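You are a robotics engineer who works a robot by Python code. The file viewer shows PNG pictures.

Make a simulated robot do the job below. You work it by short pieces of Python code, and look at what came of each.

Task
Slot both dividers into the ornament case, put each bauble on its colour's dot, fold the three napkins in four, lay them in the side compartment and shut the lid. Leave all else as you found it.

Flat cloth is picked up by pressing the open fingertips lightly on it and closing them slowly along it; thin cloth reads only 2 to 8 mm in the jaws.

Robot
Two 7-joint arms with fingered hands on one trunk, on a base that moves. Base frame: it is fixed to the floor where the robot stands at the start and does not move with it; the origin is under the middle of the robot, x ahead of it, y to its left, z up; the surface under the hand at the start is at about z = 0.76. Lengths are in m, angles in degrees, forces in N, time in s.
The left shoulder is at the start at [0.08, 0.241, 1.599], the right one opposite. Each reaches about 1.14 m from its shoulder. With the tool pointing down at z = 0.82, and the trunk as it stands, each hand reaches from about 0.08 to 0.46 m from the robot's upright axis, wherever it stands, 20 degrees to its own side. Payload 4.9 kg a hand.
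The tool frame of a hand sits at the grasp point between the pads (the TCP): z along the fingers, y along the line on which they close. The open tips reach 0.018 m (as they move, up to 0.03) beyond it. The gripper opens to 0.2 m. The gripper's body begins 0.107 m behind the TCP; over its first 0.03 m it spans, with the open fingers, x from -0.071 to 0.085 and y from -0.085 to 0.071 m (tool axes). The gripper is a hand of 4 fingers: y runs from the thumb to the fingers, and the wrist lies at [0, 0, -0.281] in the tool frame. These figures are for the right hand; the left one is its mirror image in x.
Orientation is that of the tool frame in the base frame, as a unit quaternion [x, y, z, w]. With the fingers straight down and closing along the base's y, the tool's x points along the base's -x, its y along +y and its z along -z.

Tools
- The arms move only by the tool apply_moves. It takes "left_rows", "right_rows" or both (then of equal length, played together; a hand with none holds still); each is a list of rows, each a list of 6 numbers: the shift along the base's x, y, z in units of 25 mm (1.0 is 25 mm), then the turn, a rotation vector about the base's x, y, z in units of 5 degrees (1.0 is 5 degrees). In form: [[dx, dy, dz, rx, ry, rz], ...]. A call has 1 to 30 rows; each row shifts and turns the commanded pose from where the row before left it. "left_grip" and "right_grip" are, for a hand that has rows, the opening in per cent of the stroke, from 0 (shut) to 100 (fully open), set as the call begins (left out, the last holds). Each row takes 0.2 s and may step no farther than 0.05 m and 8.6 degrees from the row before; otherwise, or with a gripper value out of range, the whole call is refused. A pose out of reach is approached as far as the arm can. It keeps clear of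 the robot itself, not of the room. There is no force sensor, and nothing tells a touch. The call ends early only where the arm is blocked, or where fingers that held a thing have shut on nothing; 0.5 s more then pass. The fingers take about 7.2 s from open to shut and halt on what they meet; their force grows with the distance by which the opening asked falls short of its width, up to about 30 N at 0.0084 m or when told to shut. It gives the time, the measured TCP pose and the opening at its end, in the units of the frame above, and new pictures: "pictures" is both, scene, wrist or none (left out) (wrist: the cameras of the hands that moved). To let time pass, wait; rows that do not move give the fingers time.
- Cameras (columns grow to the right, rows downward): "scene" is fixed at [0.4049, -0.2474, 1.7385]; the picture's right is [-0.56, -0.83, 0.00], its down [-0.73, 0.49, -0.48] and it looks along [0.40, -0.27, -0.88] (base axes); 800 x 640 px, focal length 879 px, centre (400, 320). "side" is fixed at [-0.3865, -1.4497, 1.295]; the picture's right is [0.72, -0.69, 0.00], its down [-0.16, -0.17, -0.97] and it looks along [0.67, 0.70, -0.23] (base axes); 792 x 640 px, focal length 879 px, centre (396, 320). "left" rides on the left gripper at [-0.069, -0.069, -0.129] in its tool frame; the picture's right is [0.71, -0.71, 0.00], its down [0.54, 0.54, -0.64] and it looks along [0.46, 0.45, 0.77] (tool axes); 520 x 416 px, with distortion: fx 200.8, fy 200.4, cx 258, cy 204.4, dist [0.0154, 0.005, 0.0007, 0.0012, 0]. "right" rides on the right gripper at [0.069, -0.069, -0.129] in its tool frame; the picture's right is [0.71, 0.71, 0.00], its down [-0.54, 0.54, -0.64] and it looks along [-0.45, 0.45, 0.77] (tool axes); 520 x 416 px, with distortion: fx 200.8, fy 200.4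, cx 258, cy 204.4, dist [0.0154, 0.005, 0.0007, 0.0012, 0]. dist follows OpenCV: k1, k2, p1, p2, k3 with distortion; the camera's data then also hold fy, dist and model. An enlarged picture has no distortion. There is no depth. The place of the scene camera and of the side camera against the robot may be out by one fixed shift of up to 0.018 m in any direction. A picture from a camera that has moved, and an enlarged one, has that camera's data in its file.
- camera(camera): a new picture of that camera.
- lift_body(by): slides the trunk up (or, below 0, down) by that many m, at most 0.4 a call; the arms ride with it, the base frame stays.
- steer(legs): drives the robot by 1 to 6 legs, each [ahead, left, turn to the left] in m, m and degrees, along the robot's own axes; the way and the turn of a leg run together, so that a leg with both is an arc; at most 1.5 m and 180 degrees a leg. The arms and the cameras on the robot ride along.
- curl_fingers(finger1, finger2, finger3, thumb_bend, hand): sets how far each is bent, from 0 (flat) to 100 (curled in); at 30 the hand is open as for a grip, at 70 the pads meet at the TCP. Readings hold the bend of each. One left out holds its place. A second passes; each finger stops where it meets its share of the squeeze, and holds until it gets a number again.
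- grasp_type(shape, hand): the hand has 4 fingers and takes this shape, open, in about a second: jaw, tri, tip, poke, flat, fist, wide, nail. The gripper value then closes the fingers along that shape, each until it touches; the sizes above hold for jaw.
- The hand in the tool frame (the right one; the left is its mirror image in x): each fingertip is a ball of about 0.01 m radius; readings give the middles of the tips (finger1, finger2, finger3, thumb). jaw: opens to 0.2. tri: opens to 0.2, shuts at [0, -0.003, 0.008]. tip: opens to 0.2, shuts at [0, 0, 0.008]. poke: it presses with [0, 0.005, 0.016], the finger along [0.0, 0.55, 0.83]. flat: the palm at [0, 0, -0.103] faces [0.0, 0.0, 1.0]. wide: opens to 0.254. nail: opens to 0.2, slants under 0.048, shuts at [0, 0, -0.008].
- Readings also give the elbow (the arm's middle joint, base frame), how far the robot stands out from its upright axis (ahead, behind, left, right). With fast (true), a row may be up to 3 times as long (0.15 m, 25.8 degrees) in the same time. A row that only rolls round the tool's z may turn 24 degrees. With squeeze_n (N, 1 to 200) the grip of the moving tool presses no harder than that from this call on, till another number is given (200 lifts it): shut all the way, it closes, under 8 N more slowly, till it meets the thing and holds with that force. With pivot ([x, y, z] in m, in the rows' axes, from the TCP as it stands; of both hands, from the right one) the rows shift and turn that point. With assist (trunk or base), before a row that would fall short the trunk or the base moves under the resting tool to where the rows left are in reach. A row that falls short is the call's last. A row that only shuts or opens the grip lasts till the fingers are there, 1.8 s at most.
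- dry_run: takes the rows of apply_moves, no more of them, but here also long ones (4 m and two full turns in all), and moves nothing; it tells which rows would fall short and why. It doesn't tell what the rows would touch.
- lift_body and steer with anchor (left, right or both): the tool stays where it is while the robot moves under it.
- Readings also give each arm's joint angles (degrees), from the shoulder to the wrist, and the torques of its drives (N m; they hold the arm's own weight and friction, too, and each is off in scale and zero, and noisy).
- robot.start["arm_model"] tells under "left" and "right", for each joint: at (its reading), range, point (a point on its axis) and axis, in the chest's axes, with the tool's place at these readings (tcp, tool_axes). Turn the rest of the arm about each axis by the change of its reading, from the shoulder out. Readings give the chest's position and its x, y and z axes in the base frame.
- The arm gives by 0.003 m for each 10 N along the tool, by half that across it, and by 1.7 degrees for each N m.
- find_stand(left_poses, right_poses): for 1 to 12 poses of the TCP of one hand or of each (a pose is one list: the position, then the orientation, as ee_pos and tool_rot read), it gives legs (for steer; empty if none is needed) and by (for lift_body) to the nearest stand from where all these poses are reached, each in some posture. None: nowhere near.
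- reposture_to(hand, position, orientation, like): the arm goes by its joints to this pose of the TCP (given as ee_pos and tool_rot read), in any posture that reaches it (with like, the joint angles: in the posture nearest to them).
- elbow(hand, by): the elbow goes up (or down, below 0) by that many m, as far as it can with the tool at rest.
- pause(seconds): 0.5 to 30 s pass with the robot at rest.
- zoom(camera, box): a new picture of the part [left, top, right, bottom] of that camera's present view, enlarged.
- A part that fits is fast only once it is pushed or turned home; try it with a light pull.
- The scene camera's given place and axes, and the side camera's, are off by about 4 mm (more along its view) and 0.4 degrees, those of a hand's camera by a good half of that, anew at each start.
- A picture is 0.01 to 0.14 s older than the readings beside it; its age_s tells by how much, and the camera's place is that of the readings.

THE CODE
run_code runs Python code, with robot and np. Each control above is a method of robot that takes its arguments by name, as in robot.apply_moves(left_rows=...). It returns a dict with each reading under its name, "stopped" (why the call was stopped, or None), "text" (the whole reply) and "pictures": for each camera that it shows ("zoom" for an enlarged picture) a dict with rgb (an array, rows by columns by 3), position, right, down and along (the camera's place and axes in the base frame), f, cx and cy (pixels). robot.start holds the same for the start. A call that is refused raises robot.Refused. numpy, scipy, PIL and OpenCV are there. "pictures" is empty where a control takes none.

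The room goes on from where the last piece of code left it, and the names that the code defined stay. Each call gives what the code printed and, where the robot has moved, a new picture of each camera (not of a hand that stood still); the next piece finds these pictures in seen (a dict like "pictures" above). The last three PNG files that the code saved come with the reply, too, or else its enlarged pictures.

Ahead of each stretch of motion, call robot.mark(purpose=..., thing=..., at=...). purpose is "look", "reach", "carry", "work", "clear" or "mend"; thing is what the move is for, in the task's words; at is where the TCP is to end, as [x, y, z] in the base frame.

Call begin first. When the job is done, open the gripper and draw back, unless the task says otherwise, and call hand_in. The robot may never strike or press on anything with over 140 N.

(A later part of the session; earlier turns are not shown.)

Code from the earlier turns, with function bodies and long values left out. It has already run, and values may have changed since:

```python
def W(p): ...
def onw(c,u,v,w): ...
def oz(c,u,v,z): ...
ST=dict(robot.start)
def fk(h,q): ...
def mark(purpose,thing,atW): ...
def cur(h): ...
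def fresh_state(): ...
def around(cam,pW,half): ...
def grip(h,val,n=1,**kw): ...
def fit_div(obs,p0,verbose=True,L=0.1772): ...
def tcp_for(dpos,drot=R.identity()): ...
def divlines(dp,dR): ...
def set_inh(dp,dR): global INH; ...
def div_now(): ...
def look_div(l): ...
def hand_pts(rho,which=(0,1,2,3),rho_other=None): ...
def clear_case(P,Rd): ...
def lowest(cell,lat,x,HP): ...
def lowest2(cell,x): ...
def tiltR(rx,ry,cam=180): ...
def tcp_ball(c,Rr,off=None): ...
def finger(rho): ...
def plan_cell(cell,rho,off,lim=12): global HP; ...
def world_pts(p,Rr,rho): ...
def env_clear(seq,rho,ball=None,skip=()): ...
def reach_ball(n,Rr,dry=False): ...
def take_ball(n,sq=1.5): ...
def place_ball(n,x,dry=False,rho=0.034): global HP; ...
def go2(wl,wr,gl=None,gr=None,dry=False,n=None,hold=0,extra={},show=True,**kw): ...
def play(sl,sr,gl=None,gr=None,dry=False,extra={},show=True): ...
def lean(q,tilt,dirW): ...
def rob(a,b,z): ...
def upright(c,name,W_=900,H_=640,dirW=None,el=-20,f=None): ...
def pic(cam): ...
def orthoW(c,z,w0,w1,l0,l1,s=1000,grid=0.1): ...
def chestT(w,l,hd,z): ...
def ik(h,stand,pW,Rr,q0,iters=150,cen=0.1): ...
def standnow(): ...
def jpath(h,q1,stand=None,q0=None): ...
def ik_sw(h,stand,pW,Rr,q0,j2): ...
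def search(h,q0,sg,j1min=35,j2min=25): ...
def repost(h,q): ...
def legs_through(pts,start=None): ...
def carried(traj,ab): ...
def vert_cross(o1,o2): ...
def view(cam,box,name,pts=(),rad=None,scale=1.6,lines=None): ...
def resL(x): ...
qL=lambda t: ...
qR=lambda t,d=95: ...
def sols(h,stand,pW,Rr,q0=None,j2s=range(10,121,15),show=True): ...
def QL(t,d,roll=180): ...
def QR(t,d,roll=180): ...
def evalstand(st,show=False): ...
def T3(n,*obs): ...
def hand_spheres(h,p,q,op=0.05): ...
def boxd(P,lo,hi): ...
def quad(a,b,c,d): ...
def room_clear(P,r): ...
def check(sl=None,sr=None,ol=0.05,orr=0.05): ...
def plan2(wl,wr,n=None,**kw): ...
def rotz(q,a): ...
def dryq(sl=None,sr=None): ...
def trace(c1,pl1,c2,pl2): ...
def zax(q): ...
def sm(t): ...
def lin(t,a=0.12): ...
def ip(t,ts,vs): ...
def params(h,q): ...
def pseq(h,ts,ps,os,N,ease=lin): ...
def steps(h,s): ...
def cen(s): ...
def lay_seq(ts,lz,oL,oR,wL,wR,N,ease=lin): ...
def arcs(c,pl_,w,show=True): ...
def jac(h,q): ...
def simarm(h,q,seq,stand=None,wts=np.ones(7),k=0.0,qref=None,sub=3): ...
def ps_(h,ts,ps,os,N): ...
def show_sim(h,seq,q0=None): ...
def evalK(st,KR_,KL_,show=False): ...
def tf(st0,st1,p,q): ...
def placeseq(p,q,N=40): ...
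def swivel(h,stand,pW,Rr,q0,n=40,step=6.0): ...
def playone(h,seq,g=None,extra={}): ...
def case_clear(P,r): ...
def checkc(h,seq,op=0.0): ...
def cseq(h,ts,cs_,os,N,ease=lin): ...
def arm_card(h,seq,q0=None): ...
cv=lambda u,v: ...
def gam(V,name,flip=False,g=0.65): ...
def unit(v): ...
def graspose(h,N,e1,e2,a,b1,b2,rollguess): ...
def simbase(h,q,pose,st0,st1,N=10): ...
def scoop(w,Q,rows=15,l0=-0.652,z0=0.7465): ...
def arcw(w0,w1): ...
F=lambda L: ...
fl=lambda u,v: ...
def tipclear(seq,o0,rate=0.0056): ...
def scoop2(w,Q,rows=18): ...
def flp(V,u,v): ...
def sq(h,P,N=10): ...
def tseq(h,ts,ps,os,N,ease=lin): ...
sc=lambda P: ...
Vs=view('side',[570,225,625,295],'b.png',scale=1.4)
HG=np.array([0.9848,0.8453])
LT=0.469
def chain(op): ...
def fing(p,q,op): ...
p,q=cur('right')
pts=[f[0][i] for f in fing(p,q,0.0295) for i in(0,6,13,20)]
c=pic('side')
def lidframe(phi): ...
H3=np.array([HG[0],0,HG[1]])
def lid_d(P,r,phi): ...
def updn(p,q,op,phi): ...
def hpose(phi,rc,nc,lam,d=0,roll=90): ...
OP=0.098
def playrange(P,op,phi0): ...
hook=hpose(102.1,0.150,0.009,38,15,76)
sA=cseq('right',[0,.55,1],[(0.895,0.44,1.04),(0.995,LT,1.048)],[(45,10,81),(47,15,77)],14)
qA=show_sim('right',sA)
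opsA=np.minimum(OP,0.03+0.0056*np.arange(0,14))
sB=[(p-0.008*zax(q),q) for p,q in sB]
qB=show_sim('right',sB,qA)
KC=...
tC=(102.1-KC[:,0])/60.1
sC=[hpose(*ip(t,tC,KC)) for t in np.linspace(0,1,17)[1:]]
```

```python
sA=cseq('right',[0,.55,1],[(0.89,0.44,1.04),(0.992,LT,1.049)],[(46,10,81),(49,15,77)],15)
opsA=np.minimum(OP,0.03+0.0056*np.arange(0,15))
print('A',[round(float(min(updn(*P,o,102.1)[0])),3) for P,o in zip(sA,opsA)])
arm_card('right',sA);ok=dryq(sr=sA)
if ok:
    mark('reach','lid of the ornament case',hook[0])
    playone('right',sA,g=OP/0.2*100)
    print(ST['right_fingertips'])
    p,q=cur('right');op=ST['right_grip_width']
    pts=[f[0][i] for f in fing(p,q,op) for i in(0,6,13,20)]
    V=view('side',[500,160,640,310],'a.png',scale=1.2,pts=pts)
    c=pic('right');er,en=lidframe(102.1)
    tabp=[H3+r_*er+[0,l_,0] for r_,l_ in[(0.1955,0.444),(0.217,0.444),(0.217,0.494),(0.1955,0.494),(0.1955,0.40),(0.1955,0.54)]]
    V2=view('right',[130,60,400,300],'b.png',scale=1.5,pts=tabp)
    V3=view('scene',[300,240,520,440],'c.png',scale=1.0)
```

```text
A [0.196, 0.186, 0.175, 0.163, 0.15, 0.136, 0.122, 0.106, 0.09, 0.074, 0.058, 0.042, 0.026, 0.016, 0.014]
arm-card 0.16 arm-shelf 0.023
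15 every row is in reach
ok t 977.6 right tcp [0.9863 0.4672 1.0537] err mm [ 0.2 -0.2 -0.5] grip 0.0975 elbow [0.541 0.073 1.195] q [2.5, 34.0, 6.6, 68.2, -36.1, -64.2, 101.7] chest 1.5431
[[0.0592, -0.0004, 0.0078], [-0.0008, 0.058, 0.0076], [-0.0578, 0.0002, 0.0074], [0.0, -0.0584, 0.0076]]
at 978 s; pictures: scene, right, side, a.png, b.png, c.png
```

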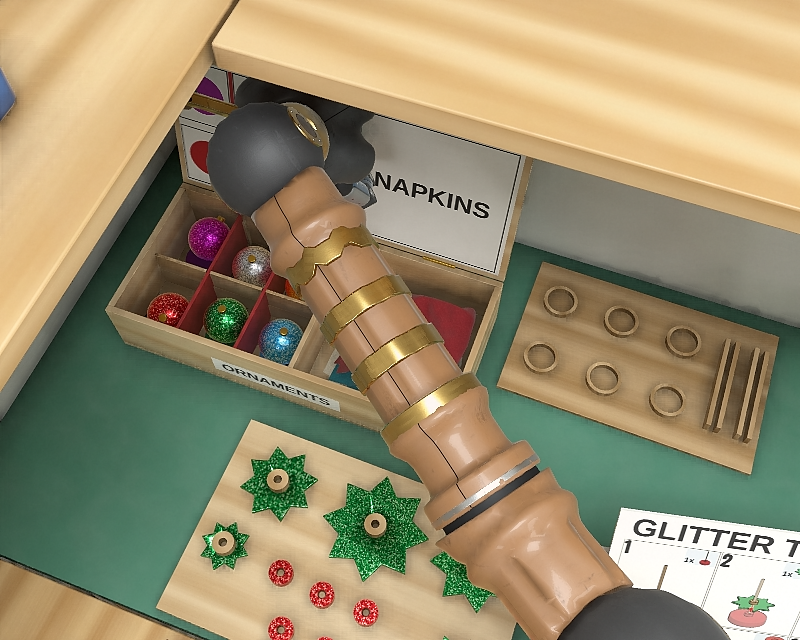

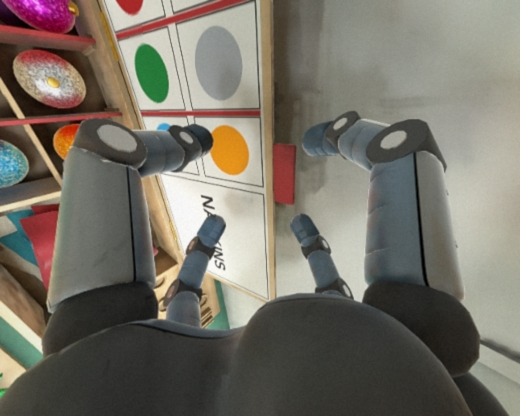

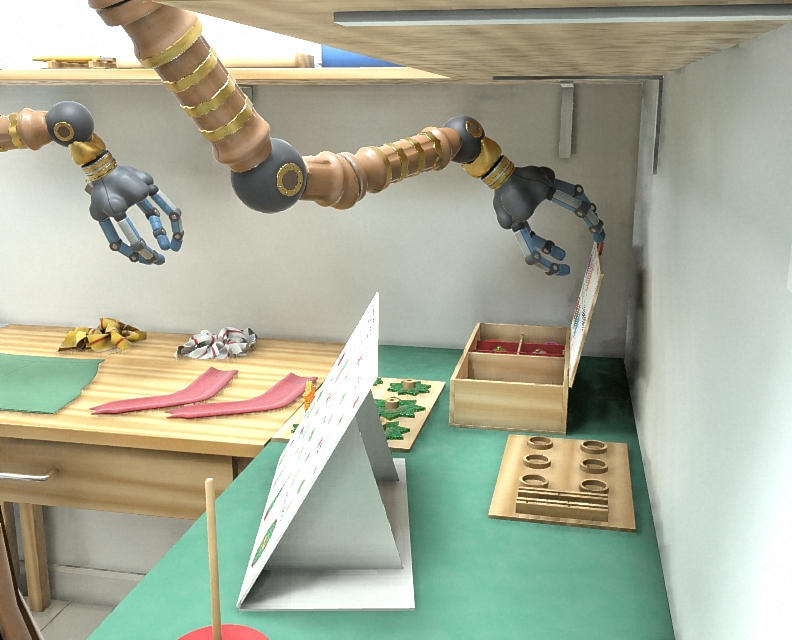

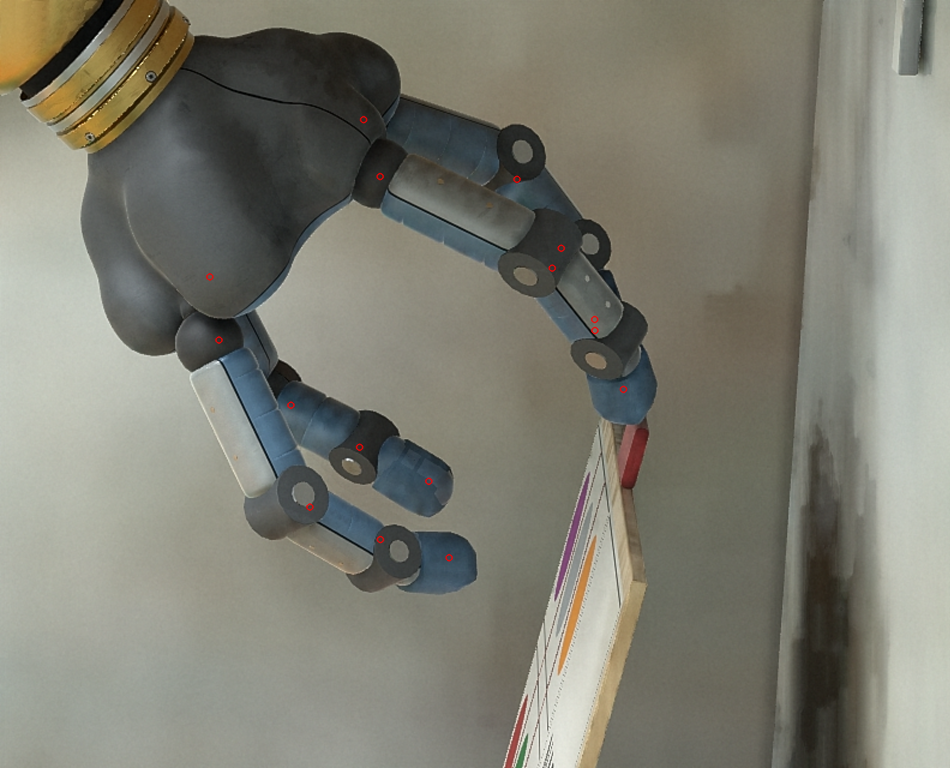

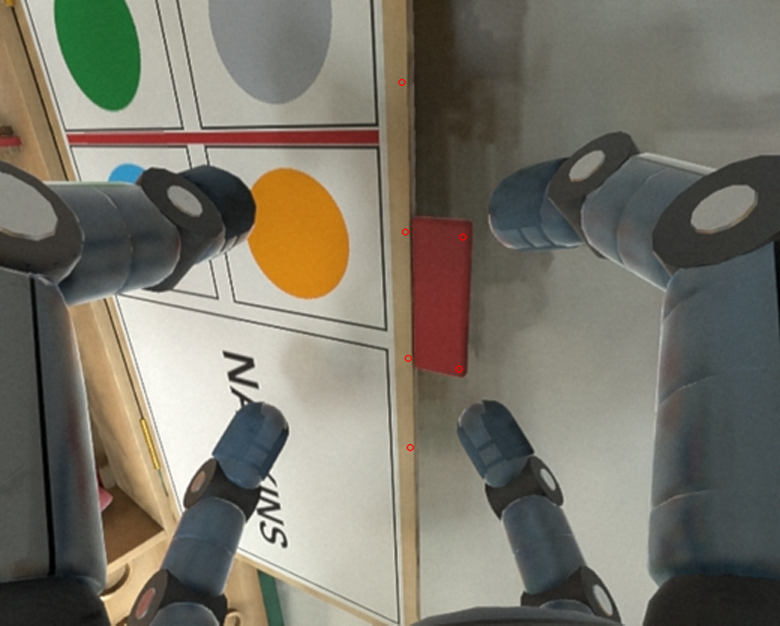

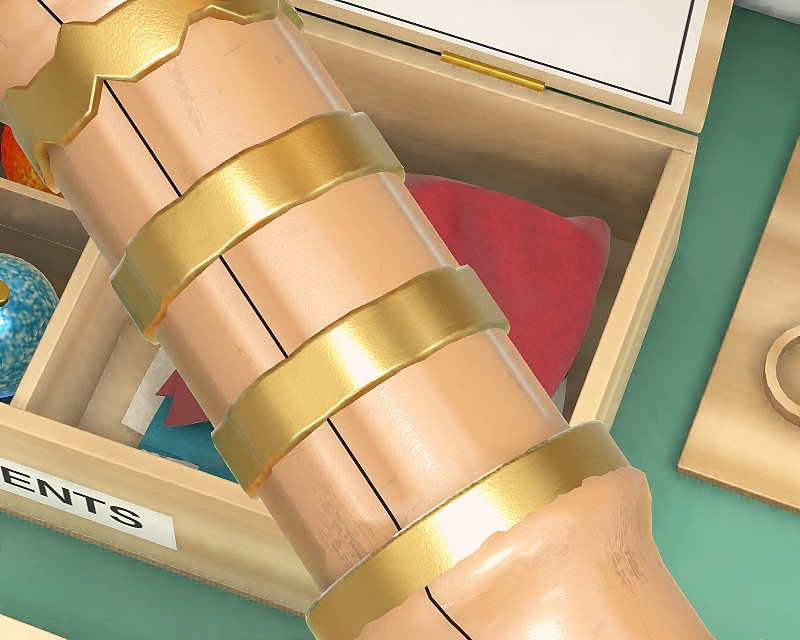

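```python
def onplane(c,u,v,p0,n):
    o=W(c['position']);d=oz(c,u,v,0.0)-o
    if d@W(c['along'])<0: d=-d
    return o+d*((p0-o)@n)/(d@n)
for uv in[(414,215),(473,221),(467,377),(414,367),(414,82),(415,450)]:
    X=onplane(V2,*uv,H3,en);print(uv,X.round(4),'r',round((X-H3)@er,4))
try:
    print(T3(V2,(467,377),Vs,(609,238)),T3(V2,(473,221),Vs,(595,181)))
except Exception as e: print(e)
```

```text
(414, 215) [1.0265 0.5    1.0399] r 0.199
(473, 221) [1.031  0.4994 1.0608] r 0.2203
(467, 377) [1.031  0.4413 1.0608] r 0.2204
(414, 367) [1.0263 0.4406 1.0389] r 0.198
(414, 82) [1.0267 0.5398 1.0406] r 0.1997
(415, 450) [1.0263 0.3993 1.0388] r 0.1978
not enough values to unpack (expected 3, got 2)
at 978 s; pictures: none, as the robot has not moved
```

```python
T3('near top',(V2,467,377),(Vs,609,238));T3('far top',(V2,473,221),(Vs,595,181))
LT=0.470
def lid_d(P,r,phi):
    er,en=lidframe(phi);X=np.c_[(P-H3)@er,P[:,1],(P-H3)@en]
    return np.minimum(boxd(X,(0,0.259,0),(0.197,0.679,0.0047)),boxd(X,(0.19,0.44,0),(0.2185,0.50,0.0047)))-r
OP=0.0975
hook=hpose(102.1,0.151,0.006,38,15,76)
print(np.round(updn(*hook,OP,102.1)[0],4))
sB=cseq('right',[0,.35,.6,1],[(1.016,LT+0.002,1.041),(1.023,LT+0.002,1.02),cen(hook)+[0,0.001,0]],[(45,15,77),(41,15,76),(38,15,76)],8)
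print('B',[np.round(updn(*P,OP,102.1)[0],3).tolist() for P in sB]);print(steps('right',sB));arm_card('right',sB);check(sr=sB,orr=OP)
KC=np.array([(102.1,0.151,0.006,38,15,76),(92,0.151,0.007,48,12,81),(82,0.152,0.008,58,8,86),(72,0.154,0.008,62,4,89),(55,0.162,0.012,63,0,90),(42,0.171,0.016,63,0,90)])
tC=(102.1-KC[:,0])/60.1
tt=np.r_[0.03,0.075,np.linspace(0.13,1,15)]
sC=[hpose(*ip(t,tC,KC)) for t in tt]
for t,P in zip(tt,sC):
    k=ip(t,tC,KC);print(k[0].round(1),np.round(playrange(P,OP,k[0]),1),end='; ')
print(steps('right',sB+sC));dryq(sr=sB+sC)
```

```text
near top [1.0317 0.44   1.0583] [1.7 1.7] d from L 0.841 R 0.053
far top [1.0315 0.4988 1.0582] [1.9 1.9] d from L 0.844 R 0.055
[0.0034 0.0073]
B [[0.008, 0.035], [0.007, 0.025], [0.009, 0.018], [0.009, 0.013], [0.008, 0.01], [0.007, 0.009], [0.005, 0.008], [0.004, 0.007]]
(np.float64(0.012), np.float64(2.5))
arm-card 0.162 arm-shelf 0.017
clear: {'Rshelf': (0.019, 2), 'Rwall': (0.036, 5)}
100.3 [ 96.8 102.5]; 97.6 [94.3 99.6]; 94.3 [91.3 96.3]; 90.6 [87.8 92.6]; 86.8 [84.3 88.8]; 83.1 [80.6 85.3]; 79.3 [76.3 81.8]; 75.6 [71.9 78.9]; 71.9 [67.4 75.9]; 68.1 [62.9 73.1]; 64.4 [58.7 70.7]; 60.7 [54.7 68.2]; 56.9 [50.9 65.7]; 53.2 [47.2 63. ]; 49.5 [43.7 60.2]; 45.7 [40.2 57.2]; 42.0 [36.7 54.2]; (np.float64(0.012), np.float64(4.5))
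25 every row is in reach
at 978 s; pictures: scene, side
```

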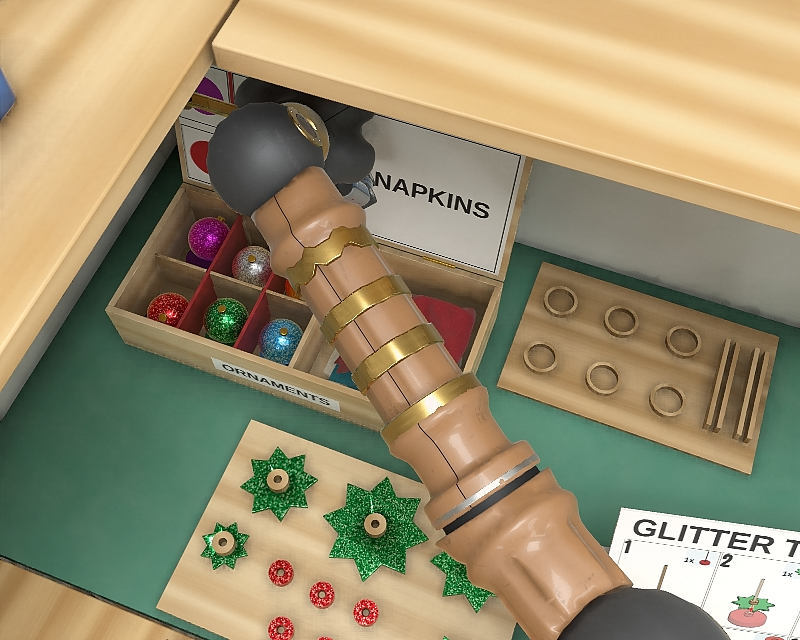

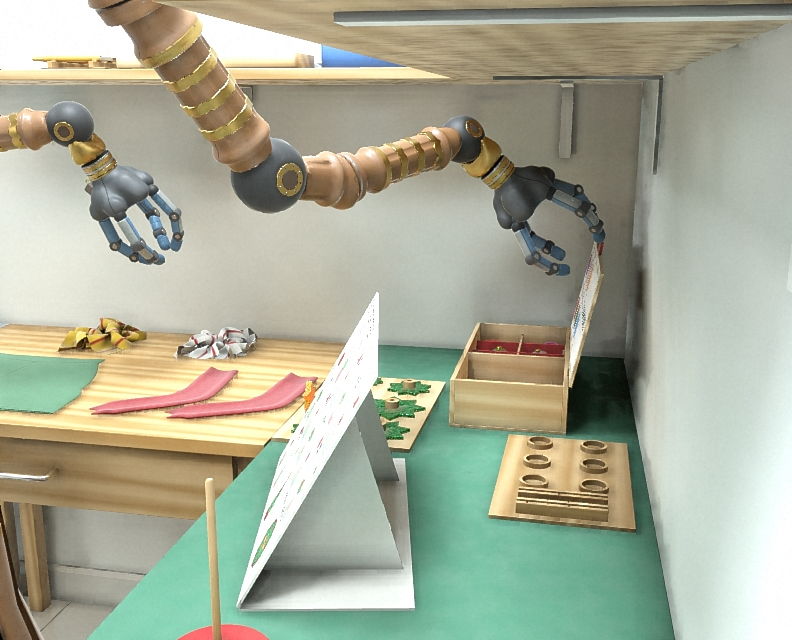

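```python
mark('reach','lid of the ornament case',sB[-1][0])
playone('right',sB)
V=view('side',[510,190,650,340],'a.png',scale=1.2)
V2=view('right',[130,60,400,300],'b.png',scale=1.5)
```

```text
ok t 979.7 right tcp [1.0181 0.4692 0.9973] err mm [ 0.6 -0.5 -0.7] grip 0.0975 elbow [0.582 0.102 1.239] q [6.0, 42.1, 9.8, 51.5, -29.9, -62.0, 98.8] chest 1.5431
at 980 s; pictures: scene, right, side, a.png, b.png
```

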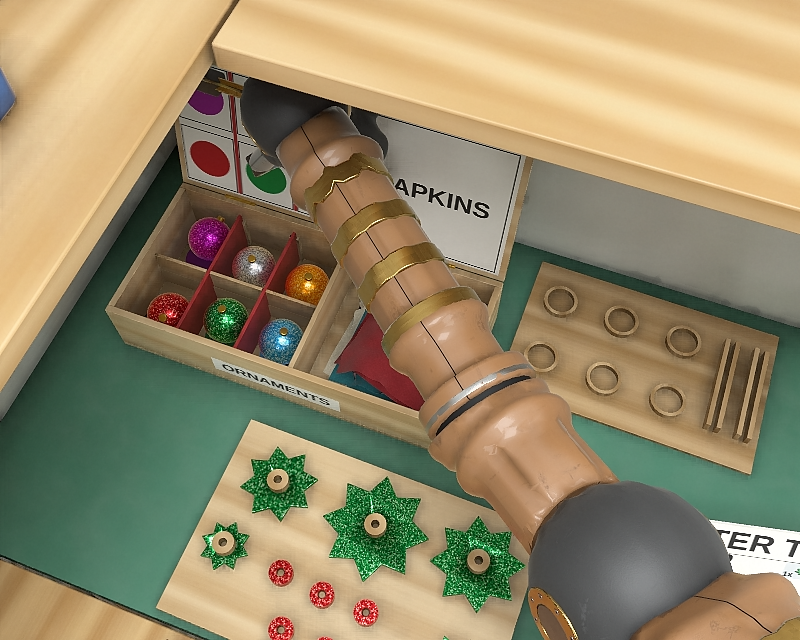

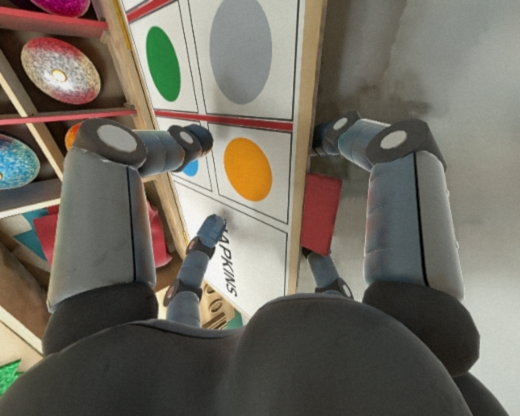

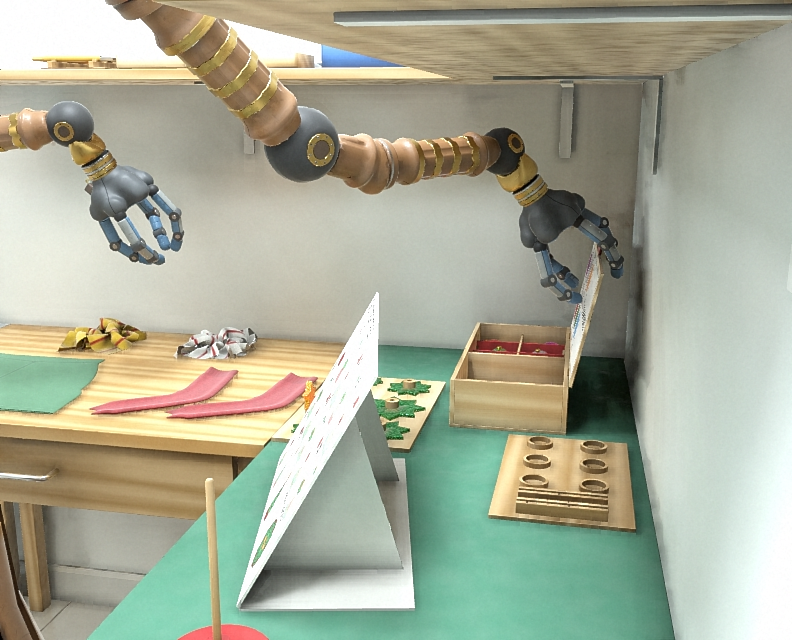

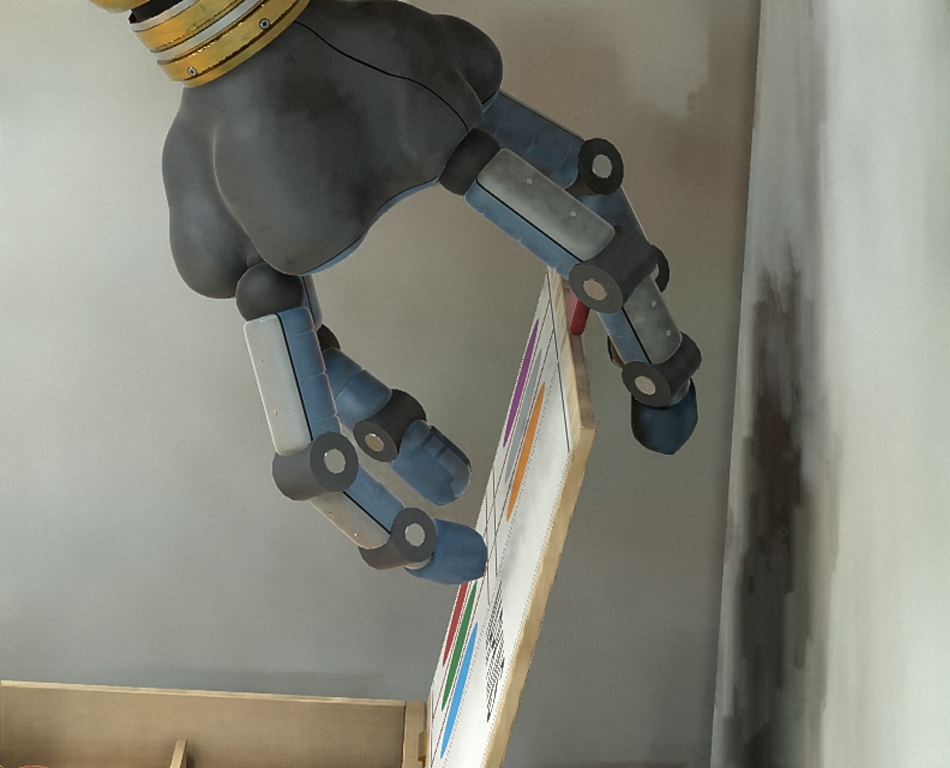

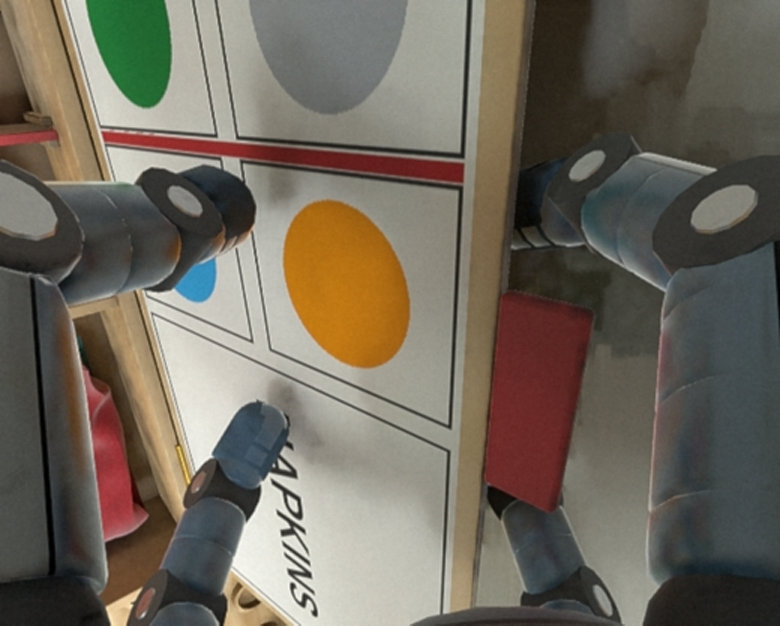

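```python
mark('work','lid of the ornament case',hpose(0,0.205,0.002,66)[0])
playone('right',sC)
print(ST['right_bend'])
def lidlines(phi):
    er,en=lidframe(phi);return [H3+[0,0.259,0],H3+0.1955*er+[0,0.259,0],H3+0.1955*er+[0,0.679,0]]
V=view('side',[380,220,620,440],'a.png',scale=1.2,pts=[lidlines(a)[1] for a in range(30,60,5)])
V2=view('right',[130,60,400,300],'b.png',scale=1.5)
```

```text
ok t 984.3 right tcp [0.8611 0.4695 0.9744] err mm [-0.2 -0.5 -0.8] grip 0.0993 elbow [0.482 0.078 1.179] q [-7.9, 30.6, -1.1, 54.6, -63.0, -71.4, 131.3] chest 1.5431
[50.0, 51.0, 50.0, 50.0]
at 984 s; pictures: scene, right, side, a.png, b.png
```

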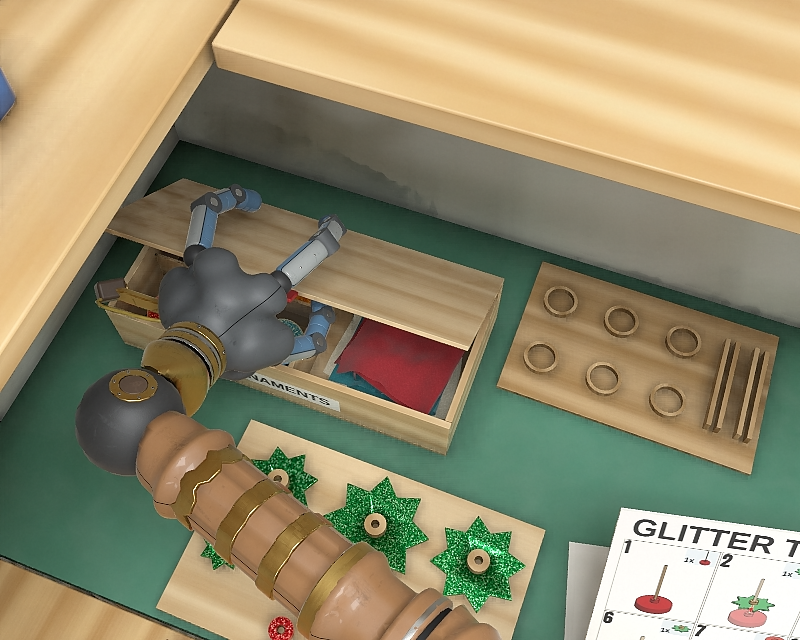

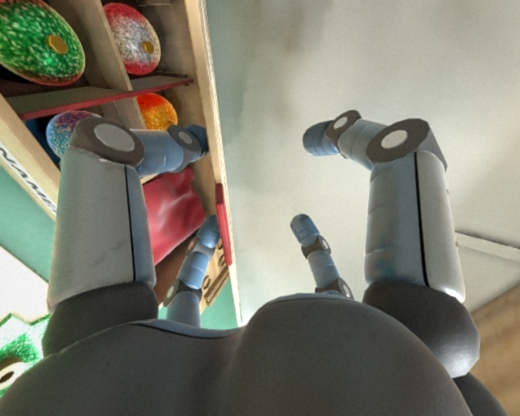

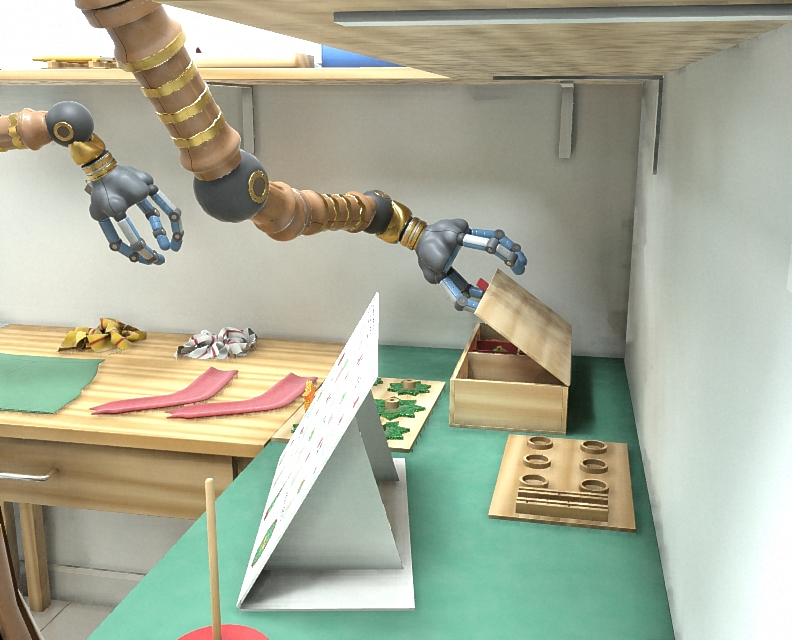

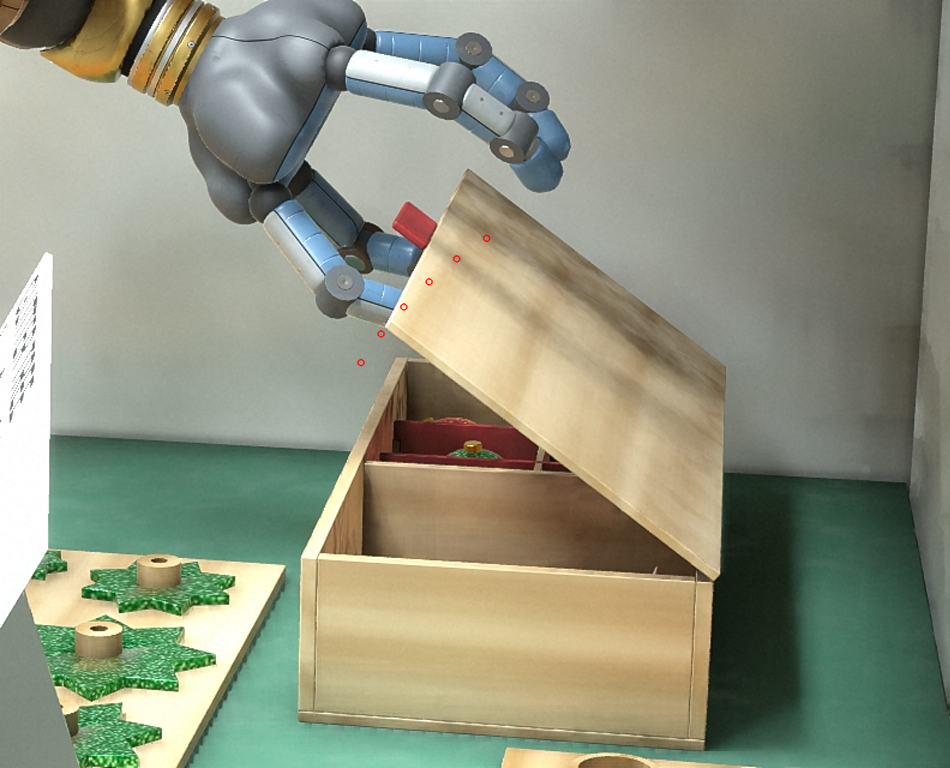

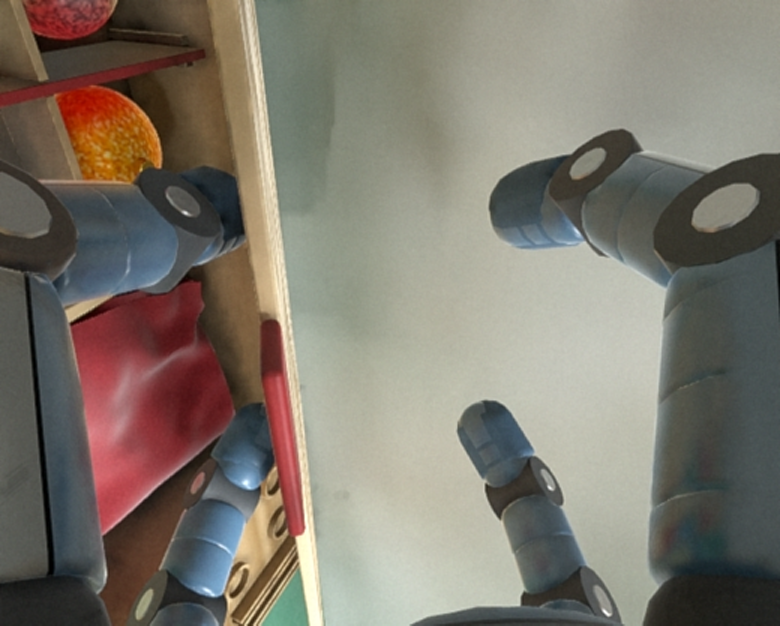

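```python
def lowpose(phi,rl,nl,lam,op):
    er,en=lidframe(phi);u_=np.array([np.cos(np.radians(lam)),0,np.sin(np.radians(lam))])
    c=H3+rl*er+nl*en+[0,LT,0]+0.7071*(0.01+op/2)*u_;q=QR(lam,0,90);return c-0.008*zax(q),q
print(np.round(updn(*cur('right'),0.0975,36.7)[1],4))
KD=np.array([(0,36.7,0.158,-0.0102,63),(6,27,0.172,-0.0102,64),(13,16,0.188,-0.0102,66),(16,10.5,0.204,-0.0102,66),(18,6.5,0.211,-0.0102,66),(21,1.5,0.212,-0.0102,66),(23,0,0.212,-0.0135,66)])
OP2=0.028
opsD=[max(OP2,0.0975-0.0056*(i-0.3)) for i in range(1,24)]
ks=[[np.interp(i,KD[:,0],KD[:,j]) for j in range(1,5)] for i in range(1,24)]
sD=[lowpose(*k,o) for k,o in zip(ks,opsD)]
for k,o,P in zip(ks,opsD,sD):
    F=fing(*P,o);Pf=np.vstack([f[0] for f in F]);rf=np.concatenate([f[1] for f in F]);cc=case_clear(Pf,rf)
    print(round(k[0],1),round(o,3),playrange(P,o,k[0]),'case',round(min(cc[x] for x in('front','part')),4),P[0].round(3))
print(steps('right',sD));show_sim('right',sD);arm_card('right',sD);check(sr=sD,orr=OP2)
S=hand_spheres('right',*sD[-1],OP2);print('lowest point of hand',(S[0][:,2]-S[1]).min().round(3));dryq(sr=sD)
```

```text
[[ 0.1613  0.041  -0.01  ]
 [ 0.1611 -0.0421 -0.0099]
 [ 0.1758  0.0412  0.0718]
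 [ 0.1757 -0.0419  0.0719]]
35.1 0.094 (np.float64(34.833333333333336), np.float64(52.083333333333336)) case 0.0746 [0.859 0.47  0.969]
33.5 0.088 (np.float64(33.21666666666667), np.float64(49.46666666666667)) case 0.072 [0.853 0.47  0.964]
31.8 0.082 (np.float64(31.6), np.float64(47.1)) case 0.069 [0.848 0.47  0.96 ]
30.2 0.077 (np.float64(29.983333333333334), np.float64(44.483333333333334)) case 0.0656 [0.843 0.47  0.955]
28.6 0.071 (np.float64(28.366666666666667), np.float64(41.61666666666667)) case 0.0621 [0.838 0.47  0.95 ]
27.0 0.066 (np.float64(26.75), np.float64(38.75)) case 0.0583 [0.833 0.47  0.945]
25.4 0.06 (np.float64(25.178571428571427), np.float64(35.67857142857143)) case 0.0544 [0.828 0.47  0.94 ]
23.9 0.054 (np.float64(23.75), np.float64(33.0)) case 0.0504 [0.823 0.47  0.935]
22.3 0.049 (np.float64(22.0), np.float64(30.0)) case 0.0462 [0.819 0.47  0.929]
20.7 0.043 (np.float64(20.5), np.float64(27.0)) case 0.0421 [0.814 0.47  0.923]
19.1 0.038 (np.float64(19.0), np.float64(24.25)) case 0.0382 [0.809 0.47  0.918]
17.6 0.032 (np.float64(17.5), np.float64(21.25)) case 0.0341 [0.805 0.47  0.912]
16.0 0.028 (np.float64(15.75), np.float64(18.75)) case 0.0301 [0.801 0.47  0.906]
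14.2 0.028 (np.float64(14.0), np.float64(17.0)) case 0.0268 [0.794 0.47  0.901]
12.3 0.028 (np.float64(12.25), np.float64(15.0)) case 0.0229 [0.788 0.47  0.897]
10.5 0.028 (np.float64(10.25), np.float64(13.0)) case 0.0187 [0.782 0.47  0.891]
8.5 0.028 (np.float64(8.25), np.float64(10.75)) case 0.014 [0.778 0.47  0.885]
6.5 0.028 (np.float64(6.25), np.float64(8.75)) case 0.0109 [0.774 0.47  0.878]
4.8 0.028 (np.float64(4.75), np.float64(7.0)) case 0.0078 [0.773 0.47  0.872]
3.2 0.028 (np.float64(3.0), np.float64(5.25)) case 0.0063 [0.772 0.47  0.866]
1.5 0.028 (np.float64(1.25), np.float64(3.5)) case 0.0064 [0.772 0.47  0.859]
0.8 0.028 (np.float64(0.25), np.float64(2.25)) case 0.0063 [0.772 0.47  0.855]
0.0 0.028 (np.float64(-1.0), np.float64(1.0)) case 0.0062 [0.772 0.47  0.851]
(np.float64(0.008), np.float64(0.3))
right end [-14.  27.  -3.  44. -67. -74. 149.] elbow [0.45 0.07 1.17] min margin [ 90.  70. 140.   0.  92.  41.   0.] J2 range 27.0 54.0
arm-card 0.191 arm-shelf 0.083
clear: {'Rtable': (0.055, 22)}
lowest point of hand 0.816
23 right hand would fall short: row 22 (row 22: the arm is stretched; short by 0.004 m and 0.0 degrees; the last pose is in reach with the trunk moved by -0.15 m; with assist the robot looks for a place from which the rows are in reach)
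at 984 s; pictures: scene, side
```

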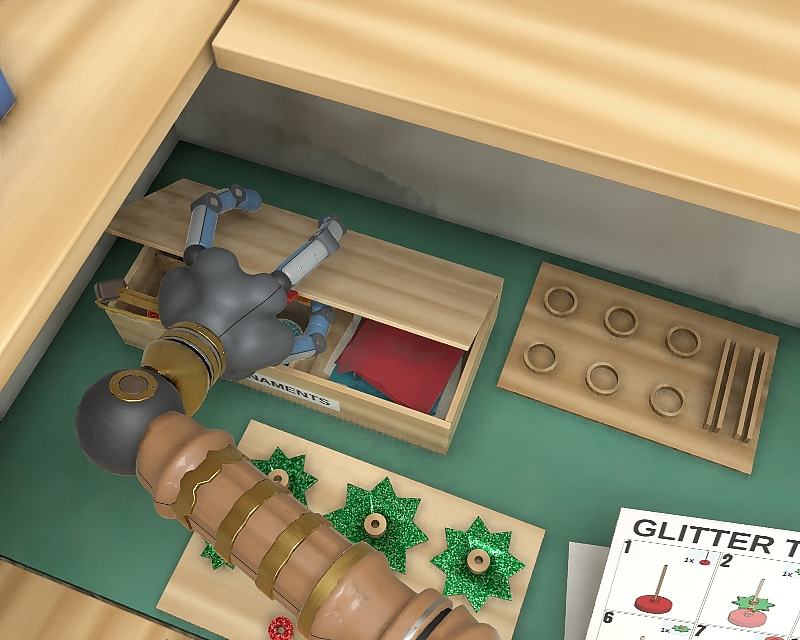

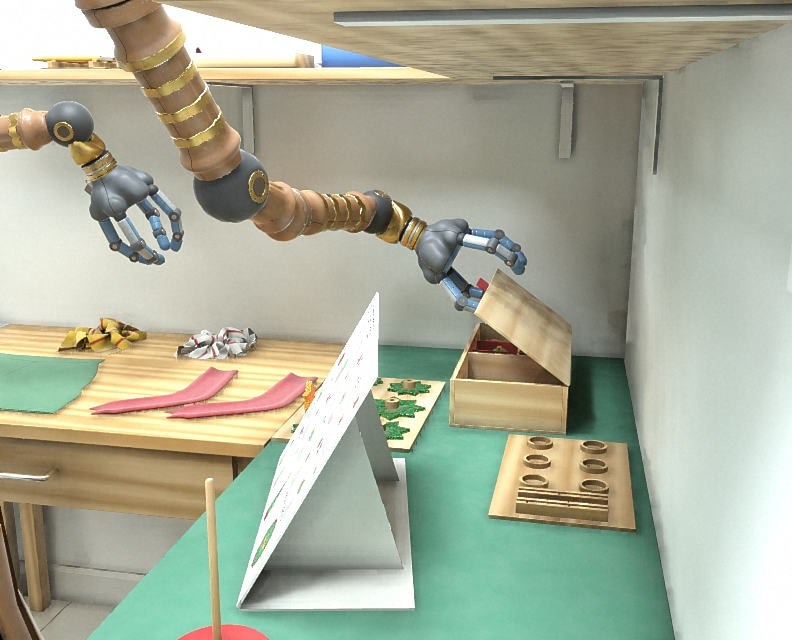

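```python
def lowpose(phi,rl,nl,lam,d,roll,op):
    er,en=lidframe(phi);q=QR(lam,d,roll);F=fing(np.zeros(3),q,op);T=np.array([f[0][0] for f in F]);lo=T[np.argsort(T@en)[:2]].mean(0)
    return H3+rl*er+nl*en+[0,LT,0]-lo,q
KD=np.array([(0,36.7,0.161,-0.0100,63,0,90),(6,27,0.173,-0.0102,62,3,88.5),(13,16,0.188,-0.0102,61,7,88),(16,10.5,0.204,-0.0102,60,9,88.5),(18,6.5,0.211,-0.0102,60,10,89),(21,1.5,0.2125,-0.0102,60,10,90),(23,0,0.2125,-0.0145,60,10,90)])
OP2=0.031
opsD=[max(OP2,0.0975-0.0056*(i-0.3)) for i in range(1,24)]
ks=[[np.interp(i,KD[:,0],KD[:,j]) for j in range(1,7)] for i in range(1,24)]
sD=[lowpose(*k,o) for k,o in zip(ks,opsD)]
for k,o,P in list(zip(ks,opsD,sD))[::2]:
    F=fing(*P,o);Pf=np.vstack([f[0] for f in F]);rf=np.concatenate([f[1] for f in F]);cc=case_clear(Pf,rf)
    print(round(k[0],1),round(o,3),np.round(playrange(P,o,k[0]),1),'case',round(min(cc[x] for x in('front','part')),4),np.round(updn(*P,o,k[0])[1],3).tolist())
print(steps('right',sD));show_sim('right',sD);arm_card('right',sD);check(sr=sD,orr=OP2)
S=hand_spheres('right',*sD[-1],OP2);print('lowest point of hand',(S[0][:,2]-S[1]).min().round(3));ok=dryq(sr=sD)
```

```text
35.1 0.094 [34.8 52.1] case 0.0764 [[0.163, 0.04, -0.01], [0.163, -0.04, -0.01], [0.174, 0.04, 0.069], [0.174, -0.04, 0.07]]
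31.8 0.082 [31.6 47.1] case 0.0708 [[0.168, 0.036, -0.01], [0.166, -0.036, -0.01], [0.173, 0.036, 0.062], [0.172, -0.036, 0.062]]
28.6 0.071 [28.4 41.6] case 0.0629 [[0.17, -0.032, -0.01], [0.172, 0.032, -0.01], [0.171, -0.032, 0.054], [0.173, 0.032, 0.054]]
25.4 0.06 [25.2 35.7] case 0.055 [[0.174, -0.028, -0.01], [0.177, 0.028, -0.01], [0.171, -0.028, 0.046], [0.174, 0.028, 0.046]]
22.3 0.049 [22. 30.] case 0.0471 [[0.181, 0.024, -0.01], [0.178, -0.024, -0.01], [0.176, 0.025, 0.038], [0.172, -0.024, 0.038]]
19.1 0.038 [19. 24.] case 0.0389 [[0.186, 0.02, -0.01], [0.182, -0.02, -0.01], [0.179, 0.021, 0.03], [0.175, -0.02, 0.03]]
16.0 0.031 [15.8 19.2] case 0.0307 [[0.186, -0.018, -0.01], [0.19, 0.018, -0.01], [0.178, -0.017, 0.025], [0.182, 0.019, 0.025]]
12.3 0.031 [12.2 15.2] case 0.0225 [[0.201, 0.018, -0.01], [0.196, -0.018, -0.01], [0.19, 0.019, 0.024], [0.186, -0.016, 0.024]]
8.5 0.031 [ 8.2 11. ] case 0.0126 [[0.21, 0.018, -0.01], [0.205, -0.018, -0.01], [0.197, 0.02, 0.023], [0.192, -0.016, 0.023]]
4.8 0.031 [4.8 7.2] case 0.0052 [[0.215, 0.018, -0.01], [0.208, -0.018, -0.01], [0.199, 0.02, 0.022], [0.193, -0.015, 0.022]]
1.5 0.031 [1.5 3.5] case 0.0038 [[0.216, 0.018, -0.01], [0.209, -0.018, -0.01], [0.199, 0.021, 0.021], [0.192, -0.015, 0.022]]
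0.0 0.031 [-1.   0.8] case 0.0036 [[0.209, -0.018, -0.014], [0.216, 0.018, -0.014], [0.198, 0.021, 0.017], [0.192, -0.015, 0.017]]
(np.float64(0.008), np.float64(0.8))
right end [-12.  26.  -4.  45. -63. -62. 141.] elbow [0.46 0.06 1.16] min margin [ 95.  90. 143.  43. 101.  44.  31.] J2 range 24.0 31.0
arm-card 0.189 arm-shelf 0.149
clear: {'Rtable': (0.058, 22)}
lowest point of hand 0.819
23 every row is in reach
at 984 s; pictures: scene, side
```

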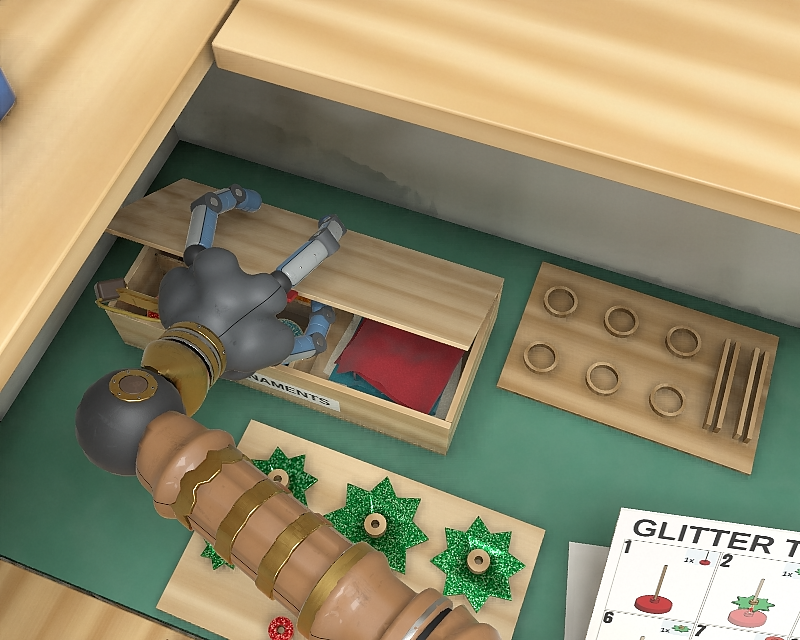

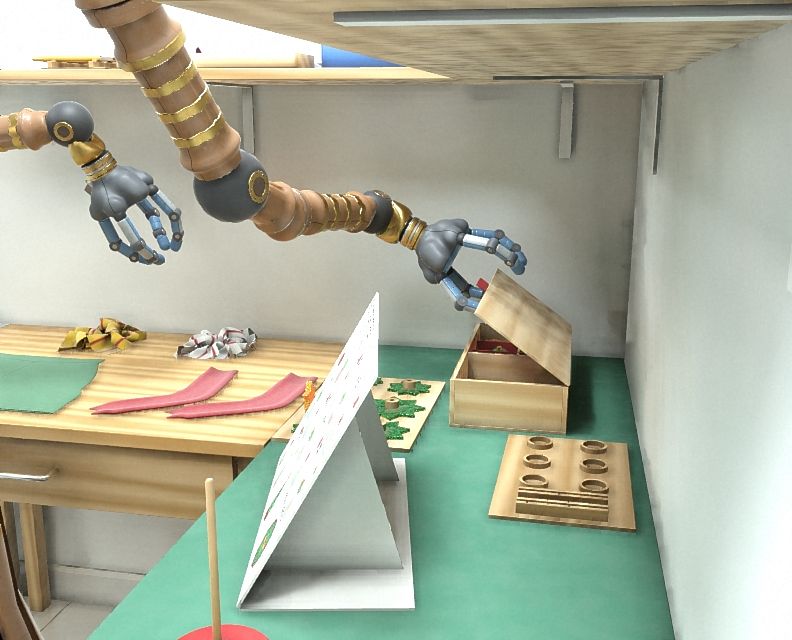

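```python
mark('work','lid of the ornament case',sD[-1][0])
playone('right',sD,g=OP2/0.2*100)
print(ST['right_bend'],ST['right_fingertips'])
V=view('side',[400,290,600,440],'a.png',scale=1.3)
V2=view('right',[130,60,400,300],'b.png',scale=1.5)
```

```text
STOPPED stopped in row 8 (right hand): the held thing left the tool; the commanded pose is now the measured one t 986.2 right tcp [0.8251 0.4692 0.935 ] err mm [50.7 -1.2 84.6] grip 0.0587 elbow [0.468 0.06  1.165] q [-9.7, 27.3, -1.8, 55.2, -62.0, -69.0, 134.4] chest 1.5431
[71.0, 72.0, 61.0, 56.0] [[0.0128, -0.0009, 0.001], [0.0001, 0.0123, 0.0009], [-0.0342, -0.0004, 0.0043], [0.0, -0.0386, 0.0046]]
at 987 s; pictures: scene, right, side, a.png, b.png
```

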